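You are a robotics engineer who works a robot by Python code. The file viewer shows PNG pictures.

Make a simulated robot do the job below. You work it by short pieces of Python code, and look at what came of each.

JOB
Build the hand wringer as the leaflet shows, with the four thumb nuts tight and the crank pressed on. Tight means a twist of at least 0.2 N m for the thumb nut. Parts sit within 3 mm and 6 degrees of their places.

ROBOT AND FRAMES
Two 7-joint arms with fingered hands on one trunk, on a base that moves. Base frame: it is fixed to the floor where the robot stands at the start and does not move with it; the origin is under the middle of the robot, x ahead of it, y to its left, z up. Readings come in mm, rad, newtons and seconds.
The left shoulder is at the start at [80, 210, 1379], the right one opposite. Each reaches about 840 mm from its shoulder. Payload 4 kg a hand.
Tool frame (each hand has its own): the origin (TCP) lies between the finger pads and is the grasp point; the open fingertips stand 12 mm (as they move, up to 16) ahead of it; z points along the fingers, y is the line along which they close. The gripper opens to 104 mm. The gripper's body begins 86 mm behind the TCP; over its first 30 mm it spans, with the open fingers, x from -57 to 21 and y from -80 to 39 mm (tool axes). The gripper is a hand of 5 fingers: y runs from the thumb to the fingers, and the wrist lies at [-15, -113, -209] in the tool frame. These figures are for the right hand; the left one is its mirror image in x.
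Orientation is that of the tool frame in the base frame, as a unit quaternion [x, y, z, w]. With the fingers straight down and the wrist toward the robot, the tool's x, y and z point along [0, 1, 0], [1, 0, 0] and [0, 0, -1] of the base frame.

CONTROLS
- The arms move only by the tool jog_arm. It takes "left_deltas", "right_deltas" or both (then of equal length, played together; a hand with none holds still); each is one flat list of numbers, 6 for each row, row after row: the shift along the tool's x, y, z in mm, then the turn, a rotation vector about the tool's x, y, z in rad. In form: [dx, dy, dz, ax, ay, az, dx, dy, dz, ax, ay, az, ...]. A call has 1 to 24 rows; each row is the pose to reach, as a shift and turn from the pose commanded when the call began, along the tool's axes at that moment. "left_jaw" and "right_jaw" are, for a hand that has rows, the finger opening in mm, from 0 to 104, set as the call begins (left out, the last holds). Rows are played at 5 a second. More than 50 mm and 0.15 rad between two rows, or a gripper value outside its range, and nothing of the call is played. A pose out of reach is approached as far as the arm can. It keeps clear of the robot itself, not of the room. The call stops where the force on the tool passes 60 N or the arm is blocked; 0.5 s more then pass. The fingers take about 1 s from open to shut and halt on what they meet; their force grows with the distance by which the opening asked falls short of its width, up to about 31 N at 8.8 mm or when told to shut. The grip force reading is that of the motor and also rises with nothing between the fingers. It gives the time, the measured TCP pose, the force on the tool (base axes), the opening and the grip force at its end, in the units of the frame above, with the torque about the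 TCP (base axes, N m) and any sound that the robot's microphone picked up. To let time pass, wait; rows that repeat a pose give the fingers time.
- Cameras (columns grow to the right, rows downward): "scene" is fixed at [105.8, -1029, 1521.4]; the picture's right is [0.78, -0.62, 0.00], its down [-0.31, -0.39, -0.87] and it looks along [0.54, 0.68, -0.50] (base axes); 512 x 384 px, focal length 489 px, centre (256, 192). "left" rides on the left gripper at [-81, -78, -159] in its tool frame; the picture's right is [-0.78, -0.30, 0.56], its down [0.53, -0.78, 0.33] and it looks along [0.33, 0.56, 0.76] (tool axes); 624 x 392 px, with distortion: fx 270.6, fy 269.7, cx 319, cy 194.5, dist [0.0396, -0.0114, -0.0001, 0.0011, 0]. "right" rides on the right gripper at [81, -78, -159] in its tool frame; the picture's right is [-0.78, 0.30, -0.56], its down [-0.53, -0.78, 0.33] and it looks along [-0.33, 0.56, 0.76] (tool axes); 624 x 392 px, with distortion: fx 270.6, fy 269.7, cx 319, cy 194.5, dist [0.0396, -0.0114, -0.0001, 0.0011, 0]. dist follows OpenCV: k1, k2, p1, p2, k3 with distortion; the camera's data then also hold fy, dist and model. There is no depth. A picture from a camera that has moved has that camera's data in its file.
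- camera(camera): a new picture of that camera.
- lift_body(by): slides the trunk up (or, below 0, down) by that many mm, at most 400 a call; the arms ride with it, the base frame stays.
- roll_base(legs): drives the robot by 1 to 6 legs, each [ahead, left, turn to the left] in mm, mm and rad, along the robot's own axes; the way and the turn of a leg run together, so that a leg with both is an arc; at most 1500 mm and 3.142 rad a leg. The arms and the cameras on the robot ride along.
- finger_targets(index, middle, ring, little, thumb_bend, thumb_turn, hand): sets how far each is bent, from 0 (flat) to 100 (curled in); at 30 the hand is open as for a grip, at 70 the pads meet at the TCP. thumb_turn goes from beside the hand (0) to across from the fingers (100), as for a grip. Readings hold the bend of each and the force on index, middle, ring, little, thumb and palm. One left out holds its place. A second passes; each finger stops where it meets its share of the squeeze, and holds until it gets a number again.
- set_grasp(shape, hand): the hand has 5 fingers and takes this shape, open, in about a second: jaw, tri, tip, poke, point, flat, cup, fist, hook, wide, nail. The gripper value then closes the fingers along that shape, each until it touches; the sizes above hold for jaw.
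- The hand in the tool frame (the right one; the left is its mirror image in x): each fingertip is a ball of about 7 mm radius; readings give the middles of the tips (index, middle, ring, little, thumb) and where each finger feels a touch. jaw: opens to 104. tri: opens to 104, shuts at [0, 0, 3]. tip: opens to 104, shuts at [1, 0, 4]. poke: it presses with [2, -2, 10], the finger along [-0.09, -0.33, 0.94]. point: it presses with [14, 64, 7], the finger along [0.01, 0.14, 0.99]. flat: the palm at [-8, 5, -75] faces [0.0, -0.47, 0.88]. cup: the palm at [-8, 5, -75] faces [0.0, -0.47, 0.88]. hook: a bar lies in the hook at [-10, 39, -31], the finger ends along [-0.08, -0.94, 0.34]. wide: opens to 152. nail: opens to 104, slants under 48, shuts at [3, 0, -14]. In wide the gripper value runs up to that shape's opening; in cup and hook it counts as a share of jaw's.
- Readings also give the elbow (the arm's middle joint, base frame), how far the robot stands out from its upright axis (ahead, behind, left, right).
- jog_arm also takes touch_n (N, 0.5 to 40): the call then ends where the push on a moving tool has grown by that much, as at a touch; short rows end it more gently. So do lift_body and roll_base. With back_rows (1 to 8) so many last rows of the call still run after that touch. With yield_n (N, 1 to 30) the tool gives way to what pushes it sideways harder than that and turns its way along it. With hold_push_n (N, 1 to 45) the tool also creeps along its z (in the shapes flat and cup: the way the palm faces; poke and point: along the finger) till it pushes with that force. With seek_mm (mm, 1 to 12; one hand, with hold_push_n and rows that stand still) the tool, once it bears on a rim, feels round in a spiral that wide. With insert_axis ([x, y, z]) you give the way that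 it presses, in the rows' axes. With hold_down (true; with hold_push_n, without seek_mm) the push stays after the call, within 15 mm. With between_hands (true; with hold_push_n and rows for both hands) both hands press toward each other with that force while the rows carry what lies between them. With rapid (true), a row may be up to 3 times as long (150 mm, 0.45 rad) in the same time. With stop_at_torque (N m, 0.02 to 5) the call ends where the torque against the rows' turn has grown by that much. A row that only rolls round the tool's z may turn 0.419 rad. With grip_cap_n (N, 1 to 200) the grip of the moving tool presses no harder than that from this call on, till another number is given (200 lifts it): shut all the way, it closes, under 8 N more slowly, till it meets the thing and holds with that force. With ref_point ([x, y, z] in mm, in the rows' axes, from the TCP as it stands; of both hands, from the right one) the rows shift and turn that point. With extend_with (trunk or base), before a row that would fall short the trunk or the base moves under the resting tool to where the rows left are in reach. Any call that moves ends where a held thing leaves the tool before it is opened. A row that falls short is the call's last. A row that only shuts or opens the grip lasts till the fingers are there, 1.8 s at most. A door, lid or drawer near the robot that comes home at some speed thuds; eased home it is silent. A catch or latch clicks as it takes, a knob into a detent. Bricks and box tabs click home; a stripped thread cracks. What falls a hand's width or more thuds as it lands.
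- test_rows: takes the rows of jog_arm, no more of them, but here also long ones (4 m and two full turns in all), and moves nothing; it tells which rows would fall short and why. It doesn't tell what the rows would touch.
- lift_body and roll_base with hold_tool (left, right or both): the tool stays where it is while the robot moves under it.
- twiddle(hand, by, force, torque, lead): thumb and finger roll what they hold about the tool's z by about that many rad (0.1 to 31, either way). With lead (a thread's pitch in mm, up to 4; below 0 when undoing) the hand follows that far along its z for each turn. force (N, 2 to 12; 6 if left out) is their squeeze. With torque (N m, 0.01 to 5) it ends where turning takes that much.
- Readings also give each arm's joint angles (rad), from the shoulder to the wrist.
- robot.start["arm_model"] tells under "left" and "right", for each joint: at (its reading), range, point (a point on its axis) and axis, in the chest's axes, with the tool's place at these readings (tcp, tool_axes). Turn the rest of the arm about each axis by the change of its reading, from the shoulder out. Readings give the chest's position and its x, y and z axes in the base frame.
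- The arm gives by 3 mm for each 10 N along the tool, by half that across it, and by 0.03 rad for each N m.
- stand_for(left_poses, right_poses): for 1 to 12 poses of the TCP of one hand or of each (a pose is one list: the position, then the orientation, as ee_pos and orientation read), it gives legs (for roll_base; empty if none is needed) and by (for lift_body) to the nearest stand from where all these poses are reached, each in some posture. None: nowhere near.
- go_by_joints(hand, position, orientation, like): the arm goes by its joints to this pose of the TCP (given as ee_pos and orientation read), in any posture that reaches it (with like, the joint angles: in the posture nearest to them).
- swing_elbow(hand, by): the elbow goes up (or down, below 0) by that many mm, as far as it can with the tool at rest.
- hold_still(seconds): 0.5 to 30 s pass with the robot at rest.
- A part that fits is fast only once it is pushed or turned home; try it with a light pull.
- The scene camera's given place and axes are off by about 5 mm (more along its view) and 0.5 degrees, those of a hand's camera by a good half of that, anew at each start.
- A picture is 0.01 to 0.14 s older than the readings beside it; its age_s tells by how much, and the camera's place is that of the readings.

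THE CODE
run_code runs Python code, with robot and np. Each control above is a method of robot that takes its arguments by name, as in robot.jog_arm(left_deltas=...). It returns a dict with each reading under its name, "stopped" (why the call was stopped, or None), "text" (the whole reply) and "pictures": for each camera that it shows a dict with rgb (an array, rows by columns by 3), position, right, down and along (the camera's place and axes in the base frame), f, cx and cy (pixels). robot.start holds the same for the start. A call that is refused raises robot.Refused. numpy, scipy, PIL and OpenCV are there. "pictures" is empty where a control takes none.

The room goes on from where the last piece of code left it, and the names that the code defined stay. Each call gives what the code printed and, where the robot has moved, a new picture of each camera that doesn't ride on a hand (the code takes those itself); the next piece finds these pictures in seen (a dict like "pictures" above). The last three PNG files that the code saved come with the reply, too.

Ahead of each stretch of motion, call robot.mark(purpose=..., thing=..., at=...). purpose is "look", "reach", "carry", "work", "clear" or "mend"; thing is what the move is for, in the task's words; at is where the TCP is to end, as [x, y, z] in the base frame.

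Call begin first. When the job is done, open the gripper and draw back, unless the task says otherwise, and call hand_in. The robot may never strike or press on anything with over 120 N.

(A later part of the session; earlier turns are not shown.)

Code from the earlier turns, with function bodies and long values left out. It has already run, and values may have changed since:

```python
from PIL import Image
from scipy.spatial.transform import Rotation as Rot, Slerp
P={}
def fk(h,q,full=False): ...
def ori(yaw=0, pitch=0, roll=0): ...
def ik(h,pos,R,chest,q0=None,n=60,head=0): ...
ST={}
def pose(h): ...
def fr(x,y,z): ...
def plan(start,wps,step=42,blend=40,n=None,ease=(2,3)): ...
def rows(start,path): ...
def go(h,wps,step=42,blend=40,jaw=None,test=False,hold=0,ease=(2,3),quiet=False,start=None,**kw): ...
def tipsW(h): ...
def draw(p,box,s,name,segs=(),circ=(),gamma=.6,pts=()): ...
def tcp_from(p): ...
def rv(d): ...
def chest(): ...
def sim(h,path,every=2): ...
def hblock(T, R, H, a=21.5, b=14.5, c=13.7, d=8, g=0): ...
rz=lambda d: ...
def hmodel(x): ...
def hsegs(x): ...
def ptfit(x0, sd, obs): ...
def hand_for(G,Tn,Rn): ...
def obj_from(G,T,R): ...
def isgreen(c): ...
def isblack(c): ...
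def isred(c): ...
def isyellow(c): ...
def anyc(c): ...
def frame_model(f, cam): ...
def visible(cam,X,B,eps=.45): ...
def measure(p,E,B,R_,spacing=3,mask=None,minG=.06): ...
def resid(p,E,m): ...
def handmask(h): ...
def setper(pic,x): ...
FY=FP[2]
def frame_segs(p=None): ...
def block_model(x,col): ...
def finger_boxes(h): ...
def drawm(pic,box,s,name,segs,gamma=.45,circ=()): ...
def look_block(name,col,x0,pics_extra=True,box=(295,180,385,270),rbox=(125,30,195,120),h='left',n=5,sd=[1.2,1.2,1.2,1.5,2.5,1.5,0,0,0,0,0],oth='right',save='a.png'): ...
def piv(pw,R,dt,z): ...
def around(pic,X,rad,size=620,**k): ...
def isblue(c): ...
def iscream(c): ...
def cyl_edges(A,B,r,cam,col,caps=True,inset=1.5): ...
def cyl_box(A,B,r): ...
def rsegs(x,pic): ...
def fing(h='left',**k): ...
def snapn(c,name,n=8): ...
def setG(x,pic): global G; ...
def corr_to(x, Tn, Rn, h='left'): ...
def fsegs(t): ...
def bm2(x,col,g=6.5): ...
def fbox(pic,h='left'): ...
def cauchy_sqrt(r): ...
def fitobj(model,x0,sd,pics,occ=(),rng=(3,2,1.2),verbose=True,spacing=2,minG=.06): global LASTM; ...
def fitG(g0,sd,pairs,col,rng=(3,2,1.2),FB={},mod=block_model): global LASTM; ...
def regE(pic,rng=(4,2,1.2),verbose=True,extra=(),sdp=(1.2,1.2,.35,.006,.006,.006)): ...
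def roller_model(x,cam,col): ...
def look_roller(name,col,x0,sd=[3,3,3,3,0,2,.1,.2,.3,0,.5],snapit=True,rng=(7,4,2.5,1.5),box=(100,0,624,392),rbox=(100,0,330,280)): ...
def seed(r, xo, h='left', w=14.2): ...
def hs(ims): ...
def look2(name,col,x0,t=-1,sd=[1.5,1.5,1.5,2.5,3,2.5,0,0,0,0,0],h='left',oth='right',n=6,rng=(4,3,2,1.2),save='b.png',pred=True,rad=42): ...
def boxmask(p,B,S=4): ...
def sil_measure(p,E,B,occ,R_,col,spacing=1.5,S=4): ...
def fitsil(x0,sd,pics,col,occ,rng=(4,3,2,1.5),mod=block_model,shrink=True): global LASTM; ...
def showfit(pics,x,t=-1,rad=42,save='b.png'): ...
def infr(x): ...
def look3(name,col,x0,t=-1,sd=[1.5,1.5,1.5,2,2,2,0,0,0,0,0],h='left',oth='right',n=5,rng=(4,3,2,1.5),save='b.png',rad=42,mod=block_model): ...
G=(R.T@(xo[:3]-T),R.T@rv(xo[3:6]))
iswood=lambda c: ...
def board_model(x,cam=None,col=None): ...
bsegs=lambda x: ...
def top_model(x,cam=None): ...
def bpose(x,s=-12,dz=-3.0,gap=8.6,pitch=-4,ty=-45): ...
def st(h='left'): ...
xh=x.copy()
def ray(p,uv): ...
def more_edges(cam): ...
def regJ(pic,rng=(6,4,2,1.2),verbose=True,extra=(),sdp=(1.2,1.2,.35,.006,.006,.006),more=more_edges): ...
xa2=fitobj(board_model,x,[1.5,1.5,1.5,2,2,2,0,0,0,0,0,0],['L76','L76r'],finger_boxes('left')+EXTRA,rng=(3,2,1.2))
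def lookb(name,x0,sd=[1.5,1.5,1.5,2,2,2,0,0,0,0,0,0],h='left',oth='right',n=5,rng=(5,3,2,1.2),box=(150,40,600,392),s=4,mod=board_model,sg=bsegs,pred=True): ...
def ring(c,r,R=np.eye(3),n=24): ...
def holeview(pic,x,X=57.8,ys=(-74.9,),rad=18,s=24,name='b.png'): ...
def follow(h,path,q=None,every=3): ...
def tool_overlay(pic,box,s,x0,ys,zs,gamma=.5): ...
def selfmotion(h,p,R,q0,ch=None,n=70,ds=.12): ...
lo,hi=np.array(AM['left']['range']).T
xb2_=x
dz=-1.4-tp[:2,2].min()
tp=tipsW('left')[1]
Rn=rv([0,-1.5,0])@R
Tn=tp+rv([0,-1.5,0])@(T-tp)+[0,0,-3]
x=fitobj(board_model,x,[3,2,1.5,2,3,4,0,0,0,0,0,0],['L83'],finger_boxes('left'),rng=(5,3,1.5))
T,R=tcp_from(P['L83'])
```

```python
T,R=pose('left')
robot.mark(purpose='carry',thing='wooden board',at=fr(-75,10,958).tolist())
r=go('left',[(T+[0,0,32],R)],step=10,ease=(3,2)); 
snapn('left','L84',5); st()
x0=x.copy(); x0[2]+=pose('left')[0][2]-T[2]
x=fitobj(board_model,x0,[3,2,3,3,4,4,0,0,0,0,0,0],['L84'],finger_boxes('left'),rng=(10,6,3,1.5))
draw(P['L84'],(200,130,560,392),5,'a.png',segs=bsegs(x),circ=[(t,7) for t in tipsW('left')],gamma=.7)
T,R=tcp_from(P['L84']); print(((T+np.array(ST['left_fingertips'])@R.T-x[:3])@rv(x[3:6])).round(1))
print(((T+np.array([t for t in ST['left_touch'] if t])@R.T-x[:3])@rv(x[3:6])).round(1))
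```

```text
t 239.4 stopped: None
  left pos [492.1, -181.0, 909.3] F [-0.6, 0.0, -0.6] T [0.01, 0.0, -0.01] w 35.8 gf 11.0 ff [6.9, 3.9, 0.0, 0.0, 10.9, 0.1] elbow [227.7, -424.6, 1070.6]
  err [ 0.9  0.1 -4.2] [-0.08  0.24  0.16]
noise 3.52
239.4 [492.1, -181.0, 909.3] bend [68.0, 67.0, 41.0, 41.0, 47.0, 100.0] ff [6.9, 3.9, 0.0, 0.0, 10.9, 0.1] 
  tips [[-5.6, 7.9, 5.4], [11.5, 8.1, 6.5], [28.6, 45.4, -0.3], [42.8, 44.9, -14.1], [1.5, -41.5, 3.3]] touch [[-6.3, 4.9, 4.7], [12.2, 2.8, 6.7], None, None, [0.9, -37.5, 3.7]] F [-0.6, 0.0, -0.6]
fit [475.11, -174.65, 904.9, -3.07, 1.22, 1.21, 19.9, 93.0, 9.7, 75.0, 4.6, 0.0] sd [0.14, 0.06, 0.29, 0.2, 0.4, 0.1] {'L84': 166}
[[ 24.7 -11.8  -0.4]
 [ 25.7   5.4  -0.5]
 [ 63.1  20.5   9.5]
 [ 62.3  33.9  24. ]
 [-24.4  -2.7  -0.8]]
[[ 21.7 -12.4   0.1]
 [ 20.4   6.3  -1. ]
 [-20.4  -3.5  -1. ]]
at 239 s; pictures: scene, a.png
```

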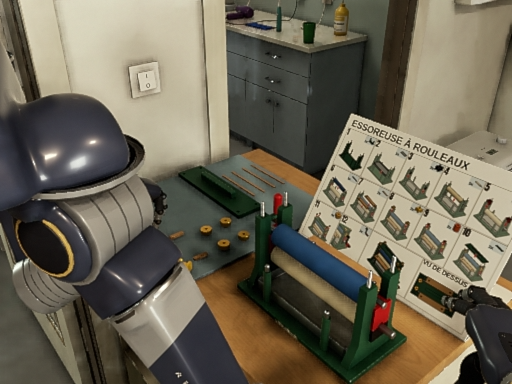

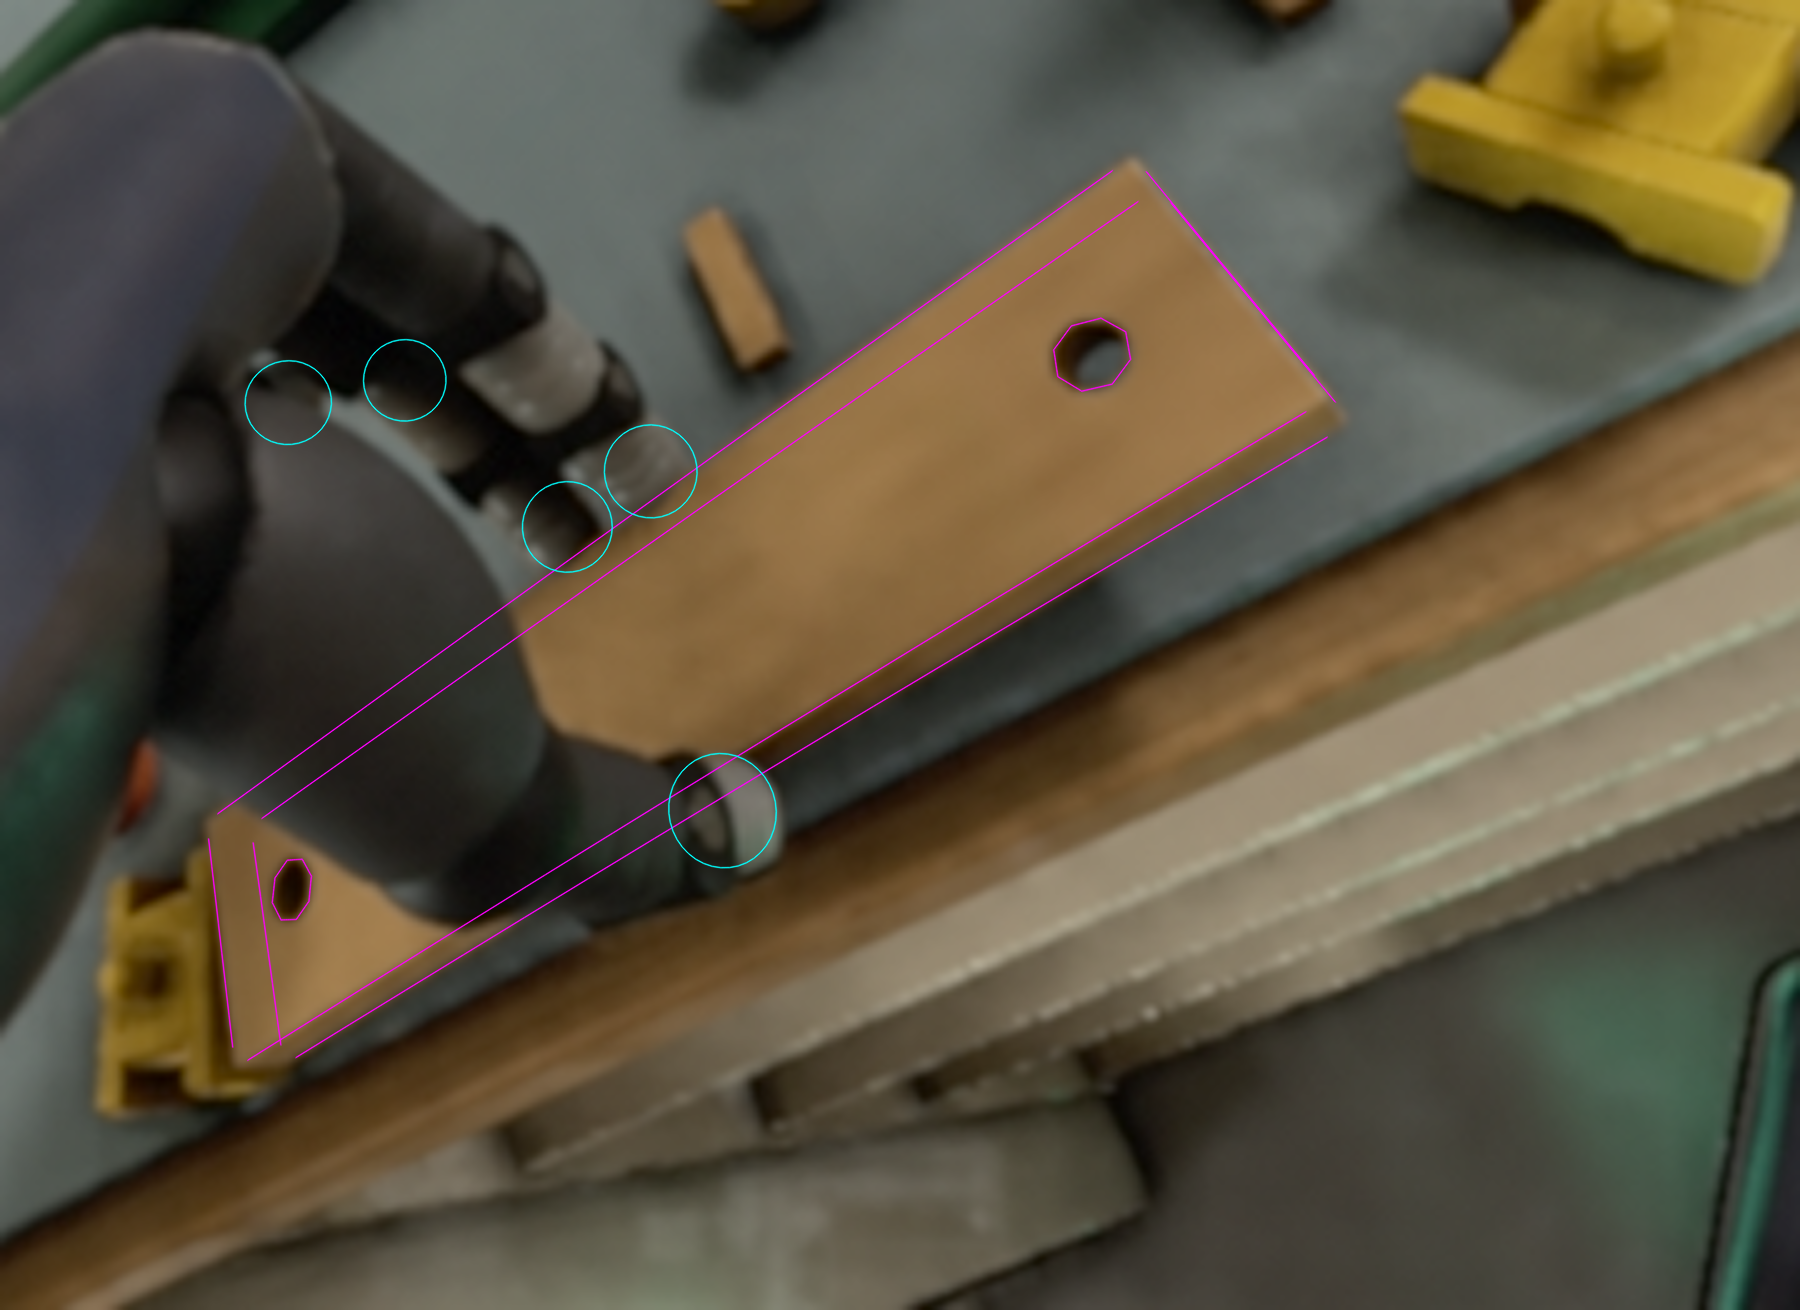

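```python
xh2=x.copy()
def inhand(pic,x0,tips):
    xx=fitobj(board_model,x0,[3,2,3,3,4,4,0,0,0,0,0,0],[pic],[],rng=(2,1.2),verbose=False); T,R=tcp_from(P[pic]); print(pic,((T+np.array(tips)@R.T-xx[:3])@rv(xx[3:6])).round(1).tolist(), (R.T@(xx[:3]-T)).round(1))
inhand('L75',xh,[[-6.7,8,4.9],[12,6.5,3.1],[-.8,-42.4,2.8]])
inhand('L76',xa2,[[-5.1,6.6,4.1],[12.6,5.9,3.3],[1.6,-43.9,2.9]])
a=draw(P['L75'],(290,170,400,330),8,None,gamma=.6); b=draw(P['L76'],(290,170,400,330),8,None,gamma=.6); c=draw(P['L84'],(290,170,400,330),8,None,gamma=.6)
Image.fromarray(np.concatenate([a,c],1)).save('a.png')
```

```text
L75 [[24.4, -20.5, -6.1], [23.9, -1.8, -3.9], [-25.6, -12.1, -2.9]] [ 12.6 -17.5  -0.3]
L76 [[23.8, -19.7, -4.7], [23.8, -2.0, -3.9], [-26.2, -11.1, 0.7]] [ 13.7 -18.2   1.4]
at 239 s; pictures: a.png
```

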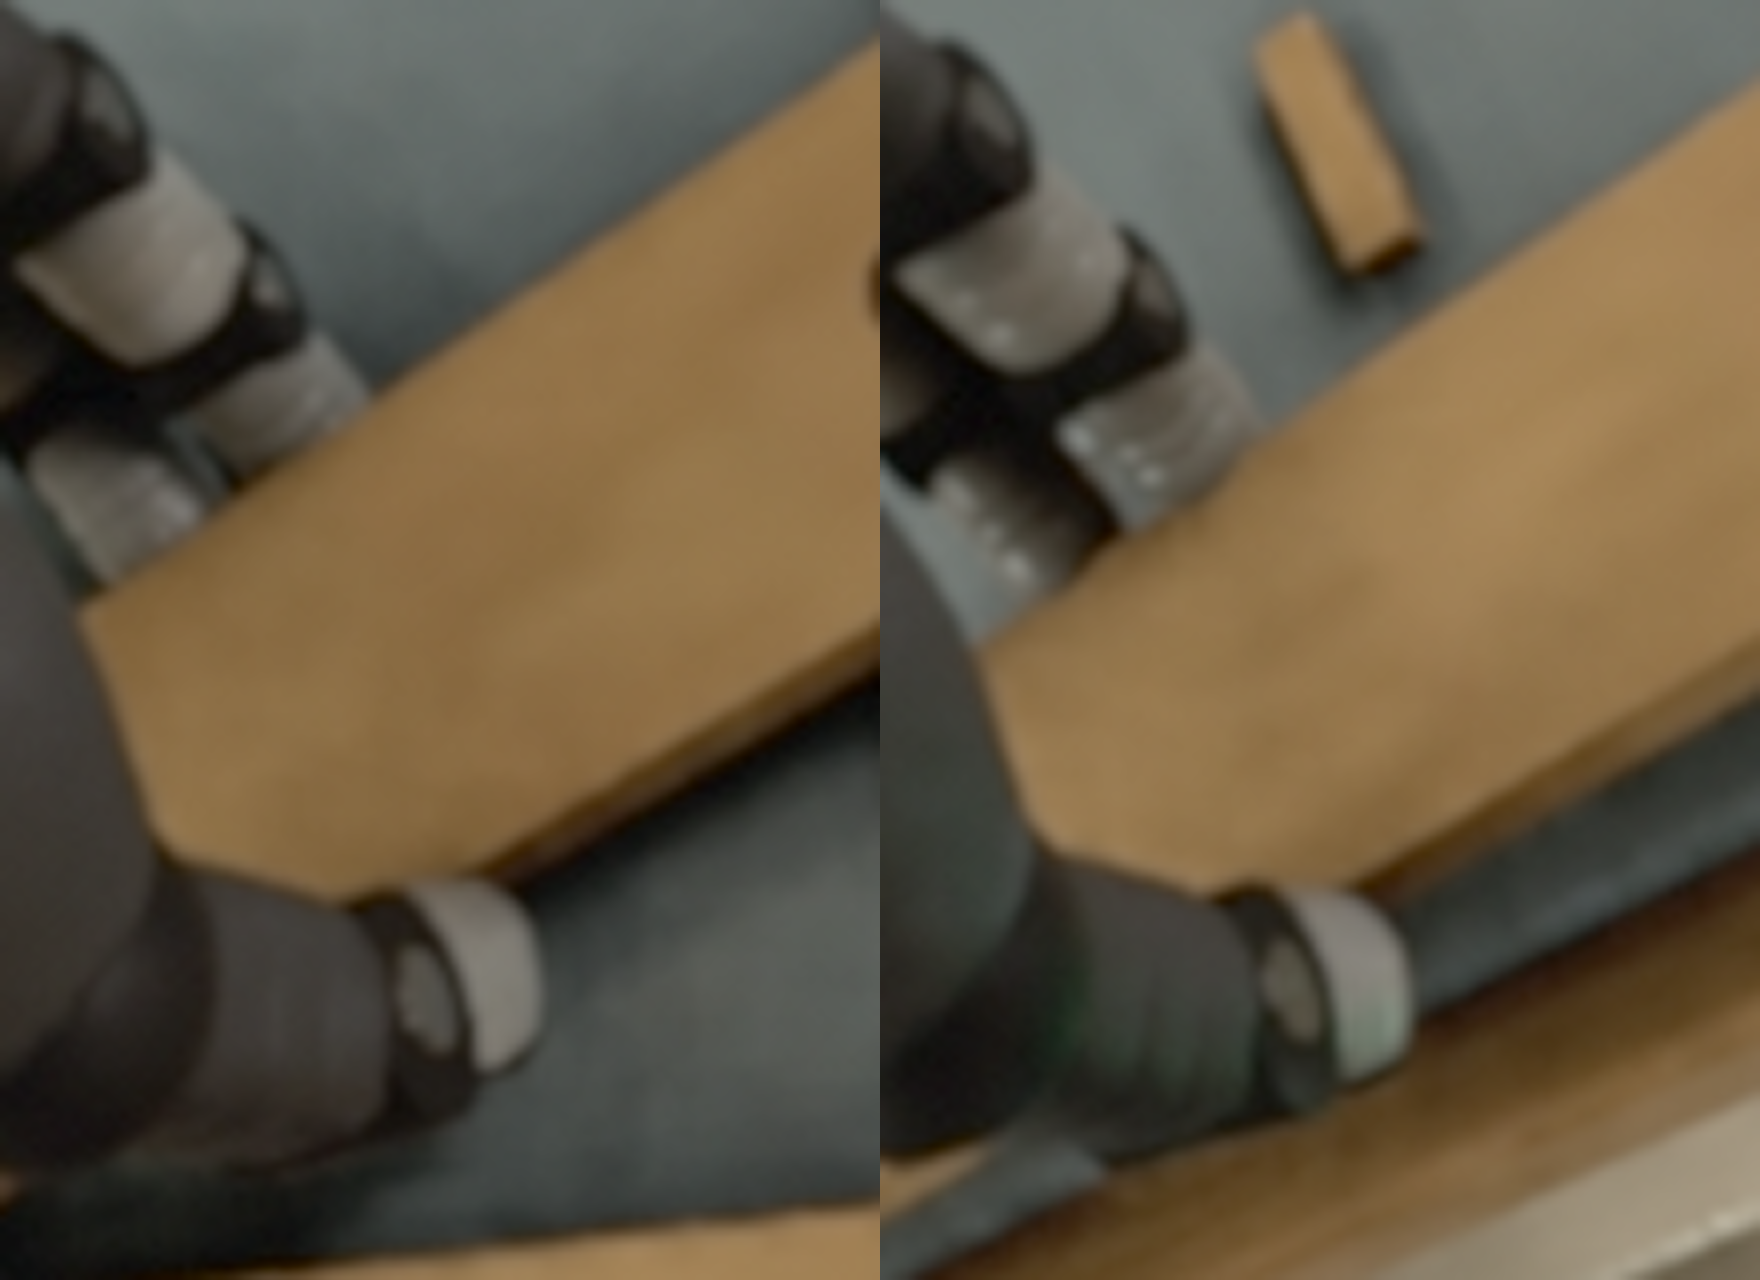

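```python
setG(xh2,'L84'); print(G[0].round(1))
RB2=rz(FY-180)@rv([0,4.5,0])
T1,R1=hand_for(G,fr(-57.8-6,0,976),RB2); print(T1,np.degrees(Rot.from_matrix(ori(-180,0,0).T@R1).as_rotvec()))
def hb(c,yaw,tilt=3): return hand_for(G,np.array(c,float),rz(yaw)@rv([0,tilt,0]))
T,R=pose('left')
w1=hb([480,-260,965],-8,1.5); w2=hb([480,-400,975],-50); w3=hb([482,-500,980],-120); w4=hb([500,-565,982],-175,4.5)
wp=[(*w1,40),(*w2,40),(*w3,40),(*w4,25),(T1,R1)]
path=go('left',wp,step=36,test=True,ease=(3,5)); qq=follow('left',path,every=2)
```

```text
[  5.2 -17.2   4.1]
[ 539.61272284 -567.33848359  979.50485943] [1.0591332  3.18639846 2.74109725]
29 rows; left hand would fall short: row 22 (row 22: the arm would meet the other arm; short by 33.0 mm and 5.149 rad; another posture of the arm reaches the last pose; with extend_with the robot looks for a place from which the rows are in reach)
left fingertips at the last pose, as now bent (base frame): [[531.0, -561.0, 976.0], [530.0, -579.0, 975.0], [492.0, -593.0, 982.0], [490.0, -607.0, 997.0], [580.0, -570.0, 979.0]]
0 [ 492. -188.  914.] [-1.26  1.12  2.26  2.31 -0.09 -1.29 -1.45] err 0.0 m 0.26 [ 295. -462. 1145.]
2 [ 494. -225.  940.] [-1.38  1.27  2.19  2.36 -0.23 -1.2  -1.45] err 0.0 m 0.2 [ 265. -482. 1187.]
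4 [ 494. -289.  970.] [-1.55  1.47  2.05  2.37 -0.46 -1.09 -1.46] err 0.0 m 0.19 [ 214. -494. 1243.]
6 [ 491. -346.  974.] [-1.62  1.52  2.    2.31 -0.54 -1.15 -1.58] err 0.0 m 0.25 [ 193. -493. 1256.]
8 [ 487. -402.  978.] [-1.66  1.53  1.93  2.21 -0.64 -1.24 -1.66] err 0.0 m 0.21 [ 181. -492. 1258.]
10 [ 483. -433.  980.] [-1.62  1.5   1.87  2.11 -0.69 -1.4  -1.8 ] err 0.0 m 0.25 [ 192. -493. 1250.]
12 [ 479. -455.  981.] [-1.55  1.51  1.84  2.01 -0.77 -1.54 -1.98] err 0.0 m 0.32 [ 212. -494. 1252.]
14 [ 475. -476.  982.] [-1.49  1.55  1.84  1.88 -0.88 -1.63 -2.16] err 0.0 m 0.38 [ 230. -495. 1262.]
16 [ 471. -498.  983.] [-1.44  1.58  1.85  1.72 -1.01 -1.69 -2.31] err 0.0 m 0.32 [ 246. -494. 1274.]
18 [ 470. -517.  984.] [-1.38  1.61  1.87  1.55 -1.16 -1.73 -2.45] err 0.0 m 0.28 [ 263. -492. 1283.]
20 [ 474. -531.  985.] [-1.32  1.63  1.9   1.35 -1.3  -1.77 -2.57] err 0.0 m 0.24 [ 282. -488. 1288.]
22 [ 478. -545.  985.] [-1.26  1.63  1.93  1.14 -1.44 -1.81 -2.67] err 0.0 m 0.2 [ 299. -485. 1289.]
24 [ 484. -558.  985.] [-1.21  1.61  1.94  0.93 -1.54 -1.86 -2.76] err 0.0 m 0.15 [ 314. -481. 1282.]
26 [ 522. -565.  981.] [-1.05  1.52  1.84  0.63 -1.46 -1.93 -2.72] err 0.0 m 0.08 [ 357. -465. 1255.]
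28 [ 540. -567.  980.] [-0.97  1.48  1.73  0.47 -1.34 -1.96 -2.67] err 0.0 m 0.05 [ 379. -451. 1239.]
at 239 s; pictures: scene
```

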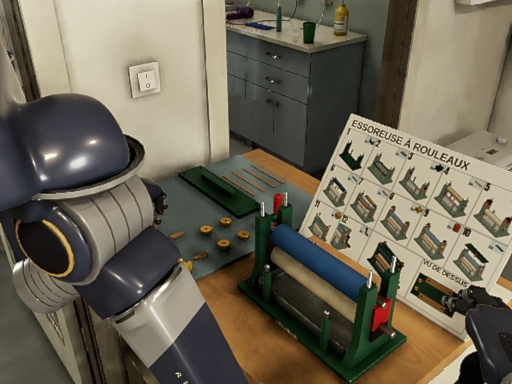

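```python
qc=np.array(ST['left_joint angles']); print(qc, ST['left_elbow'], ST['right_elbow'], chest())
ch=chest()
def jpath(h,q0,q1,n=12,obj=True):
    for s in np.linspace(0,1,n+1):
        q=q0+(q1-q0)*s; T,R,pts,axs=fk(h,q,True); T=T+ch; To,Ro=obj_from(G,T,R); cs=np.array([To+Ro@np.array([a*20,b*93,0]) for a in(1,-1) for b in(1,-1)])
        print(round(s,2),T.round(0),'yaw',np.degrees(np.arctan2(R[1,1],R[0,1])).round(0),'tilt',np.degrees(np.arccos(-R[2,2])).round(0),'elb',(pts[3]+ch).round(0),'wr',(pts[5]+ch).round(0),'board',cs.min(0).round(0),cs.max(0).round(0))
for c,yaw in(([485,-470,1000],-90),([485,-540,1000],-150),([505,-572,1000],-180)):
    Tt,Rt=hb(c,yaw,3); q0=ik('left',Tt,Rt,ch,np.array([-.3,1,-1,1.2,1.3,-1.6,-1.5]))[0]; print(c,yaw)
    for q,el,e in selfmotion('left',Tt,Rt,q0,n=22)[::4]: print('  ',q.round(2),el.round(0),'m',np.minimum(q-lo,hi-q).min().round(2),round(e,3))
```

```text
[-1.494  0.827  2.285  2.302  0.014 -1.33  -1.107] [227.7, -424.6, 1070.6] [306.3, -785.1, 1027.2] [ 147.8 -405.6 1263.5]
[485, -470, 1000] -90
   [ 0.05  2.12 -2.31  1.88  2.55 -0.15 -0.7 ] [ 473. -167. 1432.] m 0.05 0.0
   [ 0.1   2.06 -2.23  1.88  2.2  -0.2  -0.4 ] [ 480. -151. 1417.] m 0.1 0.0
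   [ 0.19  1.95 -2.09  1.88  1.87 -0.33 -0.16] [ 492. -125. 1383.] m 0.22 0.0
   [ 0.29  1.73 -1.89  1.88  1.61 -0.56 -0.06] [ 502.  -91. 1318.] m 0.43 0.0
   [ 0.35  1.46 -1.69  1.88  1.43 -0.84 -0.09] [ 499.  -73. 1234.] m 0.68 0.0
   [ 0.36  1.18 -1.48  1.88  1.26 -1.11 -0.16] [ 478.  -79. 1148.] m 0.68 0.0
   [ 0.32  0.98 -1.32  1.88  1.14 -1.3  -0.24] [ 453.  -99. 1092.] m 0.68 0.0
   [ 0.19  0.75 -1.05  1.88  0.98 -1.52 -0.36] [ 415. -140. 1037.] m 0.48 0.0
   [-0.01  0.59 -0.74  1.88  0.83 -1.68 -0.49] [ 380. -183. 1006.] m 0.32 0.0
   [-0.27  0.5  -0.41  1.88  0.69 -1.79 -0.61] [ 351. -221.  992.] m 0.22 0.0
   [-0.55  0.47 -0.06  1.88  0.57 -1.87 -0.72] [ 327. -255.  987.] m 0.14 0.0
[485, -540, 1000] -150
   [-0.46  2.05 -2.71  1.27  3.42 -1.05 -2.14] [ 460. -302. 1417.] m -0.56 0.0
   [-0.32  1.96 -2.44  1.27  3.11 -1.03 -1.96] [ 487. -266. 1392.] m -0.25 0.0
   [-0.2   1.84 -2.18  1.27  2.8  -1.06 -1.77] [ 509. -235. 1355.] m 0.06 0.0
   [-0.12  1.69 -1.93  1.27  2.48 -1.14 -1.6 ] [ 522. -211. 1306.] m 0.38 0.0
   [-0.08  1.5  -1.67  1.27  2.18 -1.28 -1.46] [ 525. -197. 1246.] m 0.66 0.0
   [-0.08  1.31 -1.4   1.27  1.9  -1.45 -1.37] [ 515. -199. 1183.] m 0.56 0.0
   [-0.13  1.17 -1.19  1.27  1.7  -1.59 -1.34] [ 499. -210. 1140.] m 0.41 0.0
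   [-0.23  1.01 -0.88  1.27  1.44 -1.78 -1.34] [ 469. -236. 1093.] m 0.23 0.0
   [-0.39  0.89 -0.56  1.27  1.2  -1.95 -1.38] [ 436. -269. 1063.] m 0.06 0.0
   [-0.57  0.84 -0.23  1.27  0.95 -2.08 -1.46] [ 404. -304. 1048.] m -0.07 0.0
   [-0.77  0.82  0.09  1.27  0.7  -2.18 -1.58] [ 373. -339. 1046.] m -0.18 0.0
[505, -572, 1000] -180
   [-0.76  1.87 -3.08  0.8   3.55 -1.55 -2.51] [ 429. -387. 1372.] m -0.68 0.0
   [-0.64  1.84 -2.75  0.8   3.25 -1.52 -2.39] [ 458. -357. 1363.] m -0.38 0.0
   [-0.53  1.78 -2.42  0.8   2.94 -1.53 -2.27] [ 483. -329. 1340.] m -0.08 0.0
   [-0.45  1.68 -2.1   0.8   2.63 -1.57 -2.15] [ 501. -307. 1307.] m 0.23 0.0
   [-0.4   1.56 -1.79  0.8   2.32 -1.65 -2.04] [ 509. -293. 1264.] m 0.36 0.0
   [-0.39  1.42 -1.47  0.8   2.02 -1.76 -1.97] [ 507. -289. 1218.] m 0.25 0.0
   [-0.41  1.33 -1.23  0.8   1.79 -1.85 -1.94] [ 498. -293. 1186.] m 0.15 0.0
   [-0.48  1.22 -0.91  0.8   1.49 -1.98 -1.93] [ 479. -308. 1148.] m 0.03 0.0
   [-0.57  1.13 -0.58  0.8   1.18 -2.1  -1.96] [ 454. -329. 1122.] m -0.09 0.0
   [-0.69  1.09 -0.26  0.8   0.87 -2.2  -2.03] [ 427. -354. 1108.] m -0.19 0.0
   [-0.81  1.08  0.06  0.8   0.55 -2.27 -2.13] [ 400. -380. 1104.] m -0.26 0.0
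at 239 s; pictures: none, as the robot has not moved
```

```python
for q1 in ([-0.08,1.4,-1.55,1.27,2.05,-1.36,-1.41],[0.19,0.75,-1.05,1.88,0.98,-1.52,-0.36]):
    jpath('left',qc,np.array(q1)); print()
def tst(wp,step=36):
    path=plan(pose('left'),wp,step,40,ease=(3,5)); pp=path if len(path)<=24 else [path[int(round(i))] for i in np.linspace(0,len(path)-1,24)]
    r=robot.test_rows(left_deltas=rows(pose('left'),pp)); print(r['text'].split('\n')[0][:400]); return r
r=tst(wp); print(r.keys())
tst([(*hb([500,-300,965],-5,1.5),40),(*hb([520,-380,1000],-60),40),(*hb([500,-480,1000],-130),40),(*w4,25),(T1,R1)])
tst([(*hb([490,-400,965],-5,1.5),40),(*hb([485,-560,990],-10),40),(*hb([485,-570,990],-90),40),(*w4,25),(T1,R1)]);
```

```text
0.0 [ 490. -178.  911.] yaw -1.0 tilt 3.0 elb [ 228. -425. 1070.] wr [ 367. -162. 1115.] board [ 450. -266.  900.] [495. -79. 912.]
0.08 [ 595. -255.  991.] yaw -10.0 tilt 24.0 elb [ 253. -429. 1077.] wr [ 419. -185. 1136.] board [ 544. -340.  957.] [ 619. -155. 1002.]
0.17 [ 660. -327. 1104.] yaw -21.0 tilt 44.0 elb [ 280. -429. 1084.] wr [ 465. -210. 1176.] board [ 598. -407. 1062.] [ 708. -232. 1116.]
0.25 [ 678. -394. 1228.] yaw -42.0 tilt 61.0 elb [ 310. -425. 1090.] wr [ 499. -237. 1229.] board [ 611. -465. 1192.] [ 745. -308. 1230.]
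0.33 [ 652. -457. 1338.] yaw -90.0 tilt 75.0 elb [ 341. -416. 1097.] wr [ 517. -266. 1290.] board [ 587. -516. 1285.] [ 730. -384. 1359.]
0.42 [ 595. -517. 1413.] yaw -131.0 tilt 83.0 elb [ 373. -403. 1105.] wr [ 519. -301. 1348.] board [ 529. -561. 1342.] [ 684. -462. 1459.]
0.5 [ 524. -575. 1443.] yaw -148.0 tilt 84.0 elb [ 405. -384. 1115.] wr [ 509. -342. 1394.] board [ 462. -600. 1358.] [ 617. -541. 1510.]
0.58 [ 459. -625. 1425.] yaw -155.0 tilt 79.0 elb [ 435. -361. 1126.] wr [ 493. -389. 1420.] board [ 406. -634. 1335.] [ 547. -611. 1505.]
0.67 [ 413. -661. 1367.] yaw -160.0 tilt 68.0 elb [ 461. -333. 1140.] wr [ 480. -439. 1421.] board [ 370. -697. 1280.] [ 492. -624. 1448.]
0.75 [ 393. -675. 1281.] yaw -162.0 tilt 53.0 elb [ 484. -302. 1156.] wr [ 477. -483. 1395.] board [ 358. -735. 1207.] [ 465. -616. 1351.]
0.83 [ 399. -661. 1182.] yaw -162.0 tilt 37.0 elb [ 502. -268. 1173.] wr [ 492. -514. 1346.] board [ 366. -740. 1129.] [ 469. -583. 1231.]
0.92 [ 425. -616. 1085.] yaw -159.0 tilt 19.0 elb [ 515. -233. 1193.] wr [ 523. -521. 1280.] board [ 388. -706. 1056.] [ 498. -526. 1107.]
1.0 [ 460. -543. 1000.] yaw -153.0 tilt 3.0 elb [ 522. -198. 1213.] wr [ 568. -495. 1207.] board [ 415. -630.  993.] [ 541. -449.  998.]

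0.0 [ 490. -178.  911.] yaw -1.0 tilt 3.0 elb [ 228. -425. 1070.] wr [ 367. -162. 1115.] board [ 450. -266.  900.] [495. -79. 912.]
0.08 [ 568. -205.  973.] yaw -3.0 tilt 17.0 elb [ 256. -418. 1065.] wr [ 402. -166. 1140.] board [ 530. -292.  947.] [ 577. -107.  981.]
0.17 [ 627. -232. 1048.] yaw -6.0 tilt 30.0 elb [ 284. -408. 1060.] wr [ 432. -171. 1172.] board [ 582. -318. 1011.] [ 647. -134. 1060.]
0.25 [ 662. -262. 1124.] yaw -13.0 tilt 41.0 elb [ 311. -393. 1055.] wr [ 455. -178. 1208.] board [ 611. -346. 1084.] [ 696. -165. 1136.]
0.33 [ 677. -298. 1193.] yaw -23.0 tilt 49.0 elb [ 336. -374. 1050.] wr [ 472. -189. 1244.] board [ 619. -379. 1155.] [ 724. -202. 1199.]
0.42 [ 675. -341. 1245.] yaw -39.0 tilt 54.0 elb [ 359. -352. 1045.] wr [ 481. -205. 1277.] board [ 611. -416. 1212.] [ 734. -247. 1246.]
0.5 [ 660. -387. 1275.] yaw -56.0 tilt 56.0 elb [ 379. -326. 1041.] wr [ 487. -226. 1303.] board [ 591. -455. 1232.] [ 730. -298. 1287.]
0.58 [ 638. -433. 1278.] yaw -70.0 tilt 54.0 elb [ 395. -297. 1038.] wr [ 489. -252. 1320.] board [ 565. -491. 1229.] [ 717. -351. 1299.]
0.67 [ 613. -474. 1256.] yaw -79.0 tilt 49.0 elb [ 408. -267. 1036.] wr [ 490. -281. 1325.] board [ 535. -519. 1204.] [ 699. -402. 1283.]
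0.75 [ 585. -503. 1211.] yaw -85.0 tilt 40.0 elb [ 416. -235. 1035.] wr [ 490. -311. 1316.] board [ 504. -535. 1163.] [ 676. -442. 1238.]
0.83 [ 555. -516. 1149.] yaw -88.0 tilt 29.0 elb [ 420. -203. 1035.] wr [ 491. -338. 1294.] board [ 470. -536. 1110.] [ 651. -465. 1171.]
0.92 [ 520. -511. 1078.] yaw -90.0 tilt 17.0 elb [ 420. -171. 1036.] wr [ 490. -360. 1259.] board [ 434. -521. 1055.] [ 619. -469. 1088.]
1.0 [ 480. -488. 1005.] yaw -92.0 tilt 3.0 elb [ 416. -140. 1038.] wr [ 488. -373. 1213.] board [ 393. -491. 1000.] [ 579. -451. 1002.]

left hand would fall short: row 22 (row 22: the arm would meet the other arm; short by 33.0 mm and 5.149 rad; another posture of the arm reaches the last pose; with extend_with the robot looks for a place from which the rows are in reach)
dict_keys(['stopped', 'text', 'left hand would fall short', 'left fingertips at the last pose, as now bent (base frame)', 'pictures'])
left hand would fall short: row 23 (row 23: the arm would meet the robot's body; short by 23.0 mm and 4.922 rad; another posture of the arm reaches the last pose; with extend_with the robot looks for a place from which the rows are in reach)
left hand would fall short: row 5, 6, 7, 8, 9, 10, 11, 12, 13, 14, 15, 16, 17, 23 (row 5: the arm would meet the robot's body; short by 25.0 mm and 0.017 rad; another posture of the arm reaches the last pose; with extend_with the robot looks for a place from which the rows are in reach)
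at 239 s; pictures: scene
```

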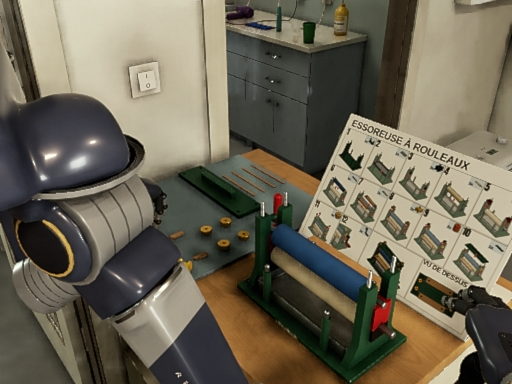

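```python
for c,yaw in(([520,-330,950],-40),([520,-340,950],-70),([500,-400,950],-70),([490,-440,960],-90),([490,-480,980],-100)):
    Tt,Rt=hb(c,yaw,2); path=plan(pose('left'),[(Tt,Rt)],36,40); q=qc.copy()
    for p_,R_ in path: q=ik('left',p_,R_,ch,q,n=30)[0]
    sm=selfmotion('left',Tt,Rt,q,n=55); print(c,yaw,'start',q.round(2)); tst([(*hb([490,-230,950],-8,1.5),40),(Tt,Rt)])
    for q,el,e in sm[:56][::-5]: print('  ',q.round(2),el.round(0),'m',np.minimum(q-lo,hi-q).min().round(2))
```

```text
[520, -330, 950] -40 start [-1.45  1.3   1.91  2.15 -0.48 -1.39 -1.64]
every row is in reach
   [-1.45  1.3   1.91  2.15 -0.48 -1.39 -1.64] [ 243. -485. 1190.] m 0.42
   [-1.54  1.    1.78  2.15 -0.35 -1.52 -1.35] [ 214. -450. 1106.] m 0.33
   [-1.6   0.63  1.62  2.15 -0.14 -1.61 -0.99] [ 200. -370. 1021.] m 0.26
   [-1.54  0.28  1.37  2.15  0.07 -1.62 -0.64] [ 208. -274.  974.] m 0.32
   [-1.21  0.12  0.96  2.15  0.17 -1.6  -0.47] [ 220. -225.  964.] m 0.4
   [-0.81  0.09  0.52  2.15  0.2  -1.59 -0.42] [ 224. -207.  963.] m 0.41
   [-0.39  0.07  0.09  2.15  0.22 -1.59 -0.38] [ 228. -197.  963.] m 0.42
   [ 0.02  0.08 -0.34  2.15  0.23 -1.58 -0.35] [ 231. -188.  963.] m 0.42
   [ 0.43  0.1  -0.77  2.15  0.26 -1.57 -0.31] [ 235. -175.  964.] m 0.42
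   [ 0.82  0.19 -1.21  2.15  0.31 -1.54 -0.21] [ 246. -146.  968.] m 0.42
   [ 0.99  0.48 -1.54  2.15  0.45 -1.43  0.06] [285. -68. 997.] m 0.42
   [ 0.95  0.87 -1.72  2.15  0.58 -1.24  0.41] [ 343.    5. 1072.] m 0.42
[520, -340, 950] -70 start [-1.23  1.37  1.88  2.02 -0.66 -1.7  -2.15]
every row is in reach
   [-1.23  1.37  1.88  2.02 -0.66 -1.7  -2.15] [ 306. -479. 1210.] m 0.3
   [-1.3   1.1   1.73  2.02 -0.43 -1.85 -1.91] [ 279. -459. 1131.] m 0.16
   [-1.32  0.78  1.54  2.02 -0.12 -1.94 -1.58] [ 257. -403. 1049.] m 0.07
   [-1.24  0.48  1.28  2.02  0.18 -1.93 -1.26] [ 251. -327.  995.] m 0.08
   [-0.98  0.29  0.9   2.02  0.39 -1.87 -1.04] [ 254. -264.  973.] m 0.14
   [-0.61  0.21  0.46  2.02  0.49 -1.82 -0.93] [ 258. -228.  967.] m 0.19
   [-0.21  0.19  0.03  2.02  0.56 -1.78 -0.86] [ 263. -203.  965.] m 0.23
   [ 0.18  0.21 -0.41  2.02  0.62 -1.73 -0.79] [ 268. -179.  966.] m 0.28
   [ 0.56  0.28 -0.85  2.02  0.7  -1.66 -0.7 ] [ 276. -145.  971.] m 0.34
   [ 0.85  0.46 -1.26  2.02  0.84 -1.51 -0.55] [296. -85. 992.] m 0.49
   [ 0.95  0.8  -1.55  2.02  1.02 -1.24 -0.34] [ 334.   -9. 1053.] m 0.55
   [ 0.91  1.17 -1.77  2.02  1.16 -0.91 -0.15] [ 381.   37. 1150.] m 0.55
[500, -400, 950] -70 start [-1.47  1.38  1.89  2.02 -0.6  -1.56 -1.96]
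every row is in reach
   [-1.47  1.38  1.89  2.02 -0.6  -1.56 -1.96] [ 236. -490. 1212.] m 0.4
   [-1.54  1.1   1.73  2.02 -0.41 -1.7  -1.71] [ 214. -463. 1130.] m 0.3
   [-1.56  0.75  1.53  2.02 -0.13 -1.8  -1.38] [ 207. -399. 1045.] m 0.21
   [-1.47  0.45  1.25  2.02  0.14 -1.79 -1.06] [ 220. -321.  991.] m 0.21
   [-1.18  0.27  0.85  2.02  0.31 -1.75 -0.85] [ 238. -263.  971.] m 0.26
   [-0.8   0.21  0.41  2.02  0.39 -1.71 -0.75] [ 250. -231.  966.] m 0.3
   [-0.4   0.19 -0.03  2.02  0.45 -1.68 -0.68] [ 260. -208.  965.] m 0.33
   [-0.    0.21 -0.47  2.02  0.51 -1.64 -0.61] [ 271. -186.  966.] m 0.37
   [ 0.37  0.29 -0.91  2.02  0.59 -1.58 -0.5 ] [ 288. -153.  972.] m 0.43
   [ 0.64  0.5  -1.31  2.02  0.72 -1.44 -0.32] [325. -96. 997.] m 0.54
   [ 0.71  0.84 -1.58  2.02  0.88 -1.19 -0.07] [ 382.  -33. 1064.] m 0.54
   [ 0.66  1.22 -1.8   2.02  0.98 -0.88  0.19] [ 436.   -5. 1164.] m 0.54
[490, -440, 960] -90 start [-1.45  1.47  1.87  1.9  -0.78 -1.65 -2.17]
every row is in reach
   [-1.45  1.47  1.87  1.9  -0.78 -1.65 -2.17] [ 243. -493. 1240.] m 0.36
   [-1.5   1.21  1.69  1.9  -0.56 -1.82 -1.96] [ 225. -476. 1160.] m 0.19
   [-1.5   0.9   1.46  1.9  -0.24 -1.94 -1.66] [ 222. -428. 1075.] m 0.07
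   [-1.4   0.62  1.18  1.9   0.08 -1.96 -1.35] [ 236. -364. 1015.] m 0.05
   [-1.16  0.43  0.81  1.9   0.33 -1.92 -1.12] [ 258. -304.  986.] m 0.09
   [-0.82  0.34  0.38  1.9   0.48 -1.85 -0.97] [ 278. -261.  975.] m 0.15
   [-0.45  0.32 -0.06  1.9   0.6  -1.79 -0.86] [ 296. -227.  973.] m 0.22
   [-0.08  0.36 -0.5   1.9   0.71 -1.71 -0.76] [ 316. -192.  977.] m 0.29
   [ 0.25  0.48 -0.93  1.9   0.85 -1.59 -0.63] [ 345. -147.  992.] m 0.42
   [ 0.46  0.72 -1.3   1.9   1.03 -1.37 -0.47] [ 391.  -90. 1035.] m 0.64
   [ 0.52  1.06 -1.59  1.9   1.22 -1.06 -0.31] [ 443.  -47. 1118.] m 0.67
   [ 0.47  1.42 -1.83  1.9   1.41 -0.71 -0.19] [ 482.  -43. 1224.] m 0.67
[490, -480, 980] -100 start [-1.46  1.55  1.83  1.78 -0.91 -1.66 -2.19]
every row is in reach
   [-1.46  1.55  1.83  1.78 -0.91 -1.66 -2.19] [ 241. -495. 1263.] m 0.35
   [-1.5   1.3   1.63  1.78 -0.67 -1.84 -2.01] [ 227. -484. 1185.] m 0.17
   [-1.47  1.01  1.38  1.78 -0.34 -1.98 -1.73] [ 231. -446. 1100.] m 0.03
   [-1.36  0.76  1.09  1.78  0.   -2.02 -1.45] [ 250. -393. 1039.] m -0.02
   [-1.13  0.58  0.73  1.78  0.29 -1.99 -1.2 ] [ 278. -338. 1004.] m 0.01
   [-0.83  0.49  0.31  1.78  0.5  -1.92 -1.02] [ 305. -290.  990.] m 0.08
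   [-0.48  0.47 -0.12  1.78  0.67 -1.83 -0.88] [ 332. -248.  988.] m 0.17
   [-0.15  0.53 -0.55  1.78  0.84 -1.72 -0.76] [ 363. -205.  996.] m 0.29
   [ 0.13  0.68 -0.97  1.78  1.03 -1.54 -0.63] [ 403. -155. 1024.] m 0.47
   [ 0.3   0.95 -1.32  1.78  1.25 -1.28 -0.5 ] [ 450. -106. 1085.] m 0.73
   [ 0.34  1.28 -1.61  1.78  1.48 -0.95 -0.43] [ 490.  -81. 1177.] m 0.79
   [ 0.28  1.59 -1.87  1.78  1.77 -0.63 -0.45] [ 508.  -92. 1277.] m 0.57
at 239 s; pictures: scene
```

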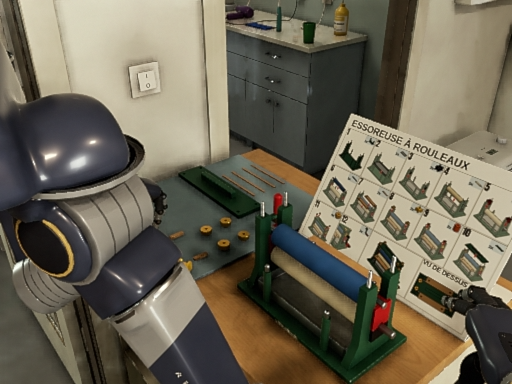

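```python
Tt,Rt=hb([570,-315,960],-50,2)
wp=[(*hb([495,-200,945],-5,1.5),30),(Tt,Rt)]
tst(wp)
r=go('left',wp,step=34,ease=(3,4)); st(); print(ST['left_joint angles'])
sm=selfmotion('left',*pose('left'),np.array(ST['left_joint angles']),n=55)
for q,el,e in sm[:56][::-5]: print('  ',q.round(2),el.round(0),'m',np.minimum(q-lo,hi-q).min().round(2))
x=xh2.copy(); snapn('left','L85',4); To,Ro=obj_from(G,*tcp_from(P['L85'])); x[:3]=To; x[3:6]=np.degrees(Rot.from_matrix(Ro).as_rotvec())
draw(P['L85'],(200,130,560,392),5,'a.png',segs=bsegs(x),circ=[(t,7) for t in tipsW('left')],gamma=.7);
```

```text
every row is in reach
t 242.2 stopped: None
  left pos [574.9, -331.3, 966.4] F [-0.5, -0.7, -0.9] T [0.03, 0.03, 0.03] w 35.3 gf 11.0 ff [6.8, 3.9, 0.0, 0.0, 10.9, 0.0] elbow [285.6, -397.0, 1047.2]
  err [-1.3  0.6  2.2] [-0.24  0.01  0.2 ]
242.2 [574.9, -331.3, 966.4] bend [68.0, 67.0, 41.0, 41.0, 47.0, 100.0] ff [6.8, 3.9, 0.0, 0.0, 10.9, 0.0] 
  tips [[-5.6, 7.9, 5.4], [11.5, 8.1, 6.5], [28.6, 45.4, -0.3], [42.8, 44.9, -14.1], [1.5, -41.5, 3.3]] touch [[-5.4, 4.5, 5.0], [12.3, 2.8, 6.4], None, None, [0.9, -36.7, 3.2]] F [-0.5, -0.7, -0.9]
[-1.189, 0.777, 1.428, 1.988, -0.161, -1.787, -1.302]
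   [-1.2   0.78  1.43  1.98 -0.17 -1.78 -1.3 ] [ 284. -396. 1048.] m 0.23
   [-1.09  0.55  1.19  1.98  0.04 -1.79 -1.05] [ 278. -336. 1003.] m 0.21
   [-0.82  0.36  0.79  1.98  0.24 -1.76 -0.83] [ 279. -272.  978.] m 0.25
   [-0.45  0.29  0.36  1.98  0.35 -1.72 -0.7 ] [ 283. -230.  970.] m 0.28
   [-0.07  0.27 -0.08  1.98  0.43 -1.68 -0.6 ] [ 287. -197.  969.] m 0.32
   [ 0.31  0.31 -0.52  1.98  0.51 -1.63 -0.5 ] [ 293. -163.  972.] m 0.38
   [ 0.66  0.42 -0.96  1.98  0.62 -1.54 -0.36] [ 304. -114.  984.] m 0.47
   [ 0.88  0.67 -1.33  1.98  0.78 -1.36 -0.15] [ 328.  -42. 1025.] m 0.59
   [ 0.93  1.02 -1.6   1.98  0.93 -1.09  0.1 ] [ 364.   22. 1107.] m 0.59
   [ 0.87  1.39 -1.82  1.98  1.03 -0.78  0.35] [ 401.   44. 1214.] m 0.59
   [ 0.75  1.71 -2.05  1.98  1.01 -0.49  0.66] [ 430.   20. 1315.] m 0.45
   [ 0.61  1.92 -2.25  1.98  0.79 -0.29  1.07] [ 444.  -23. 1377.] m 0.25
noise 4.77
at 242 s; pictures: scene, a.png
```

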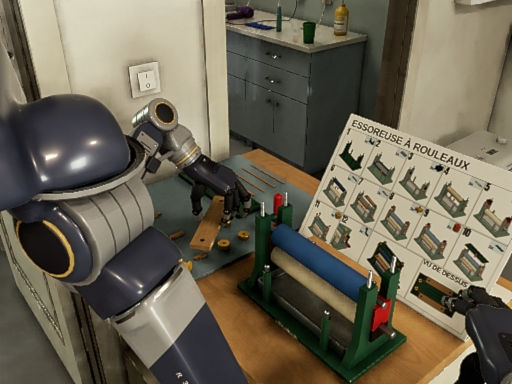

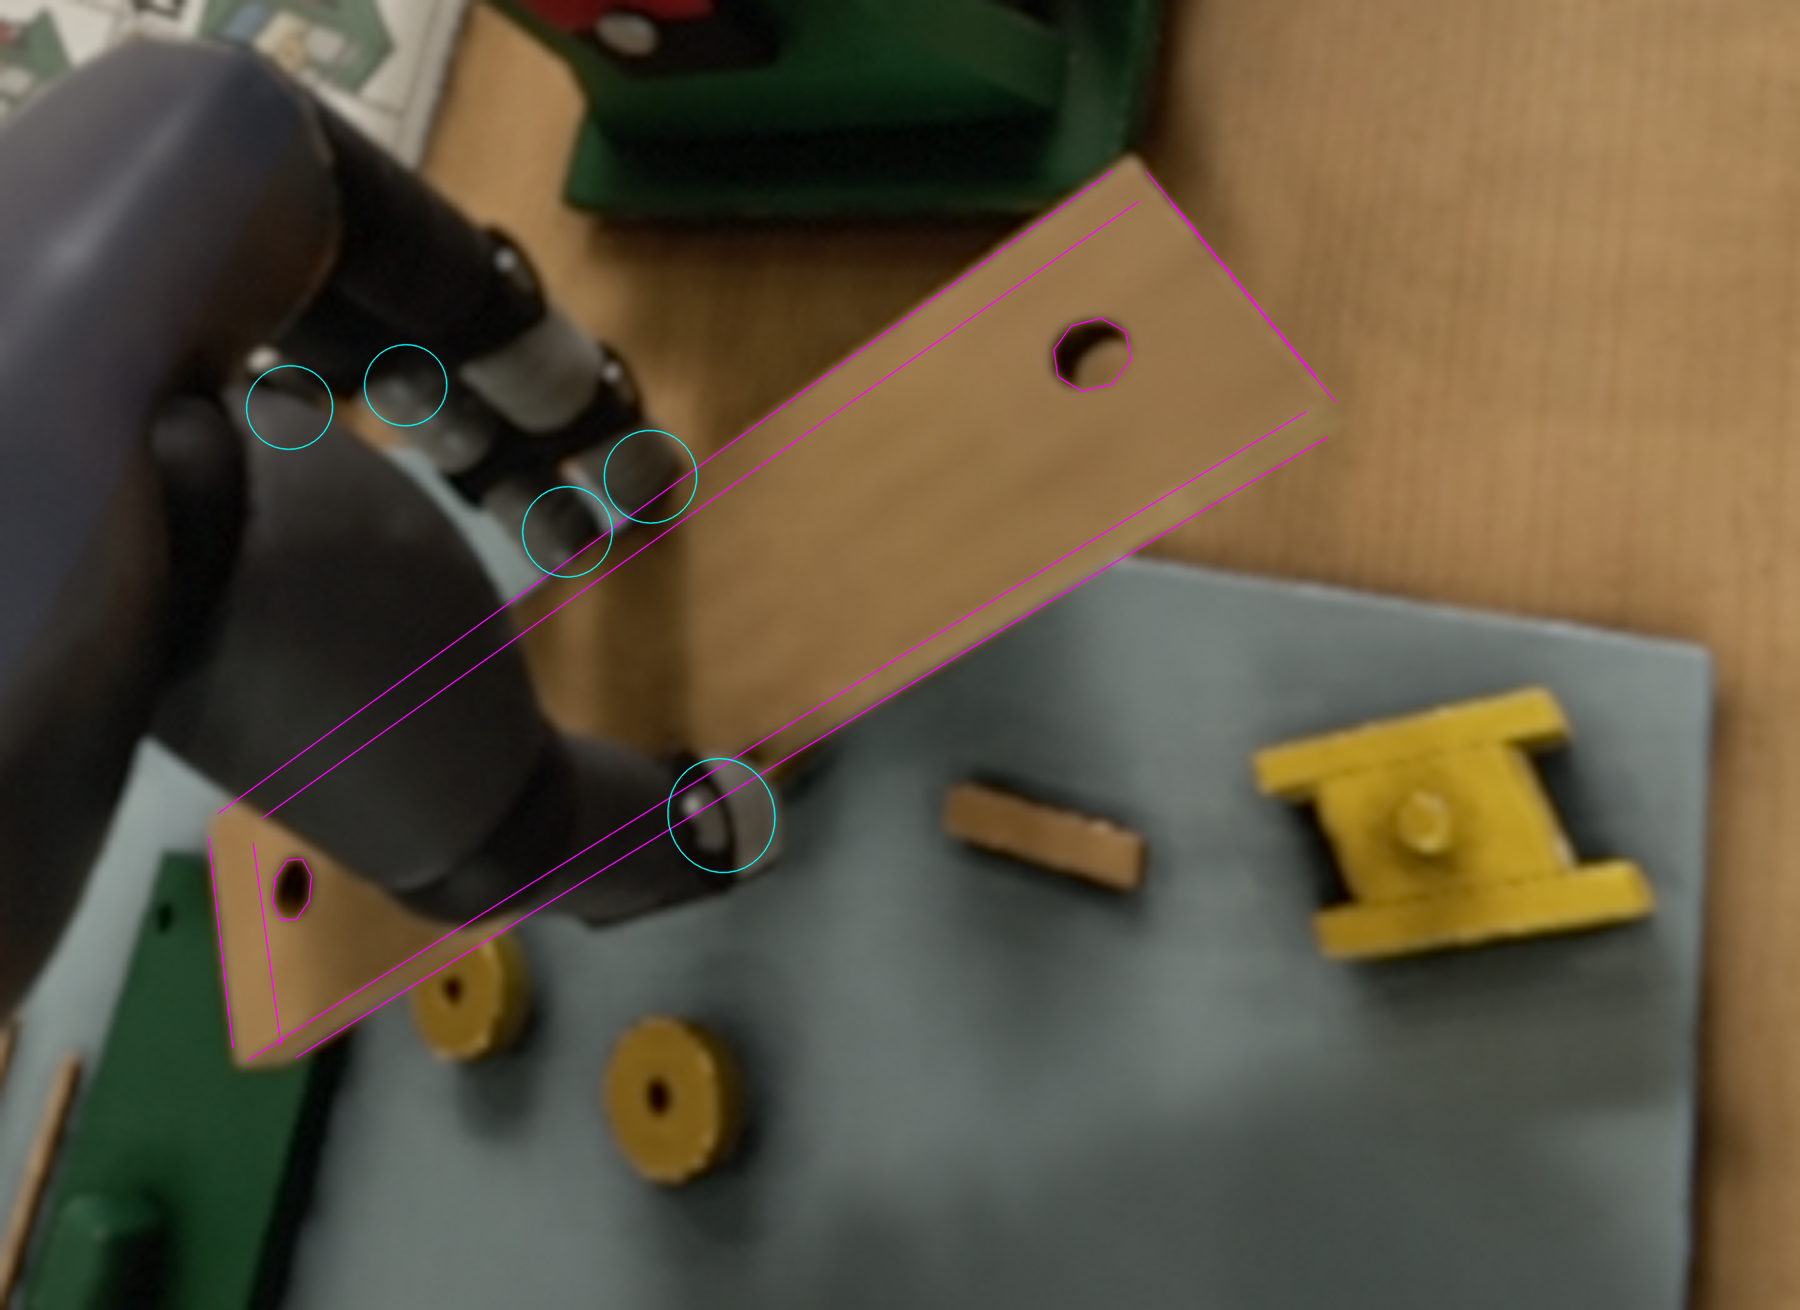

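```python
w3=hb([495,-400,975],-95); w35=hb([482,-500,980],-135)
for wp in ([(*w3,40),(*w35,40),(*w4,25),(T1,R1)],[(*hb([520,-360,975],-100),40),(*hb([490,-470,980],-160),40),(*w4,25),(T1,R1)],[(*hb([490,-400,960],-65),40),(*hb([482,-540,975],-100),40),(*w4,25),(T1,R1)]): tst(wp)
```

```text
every row is in reach
every row is in reach
every row is in reach
at 242 s; pictures: scene
```

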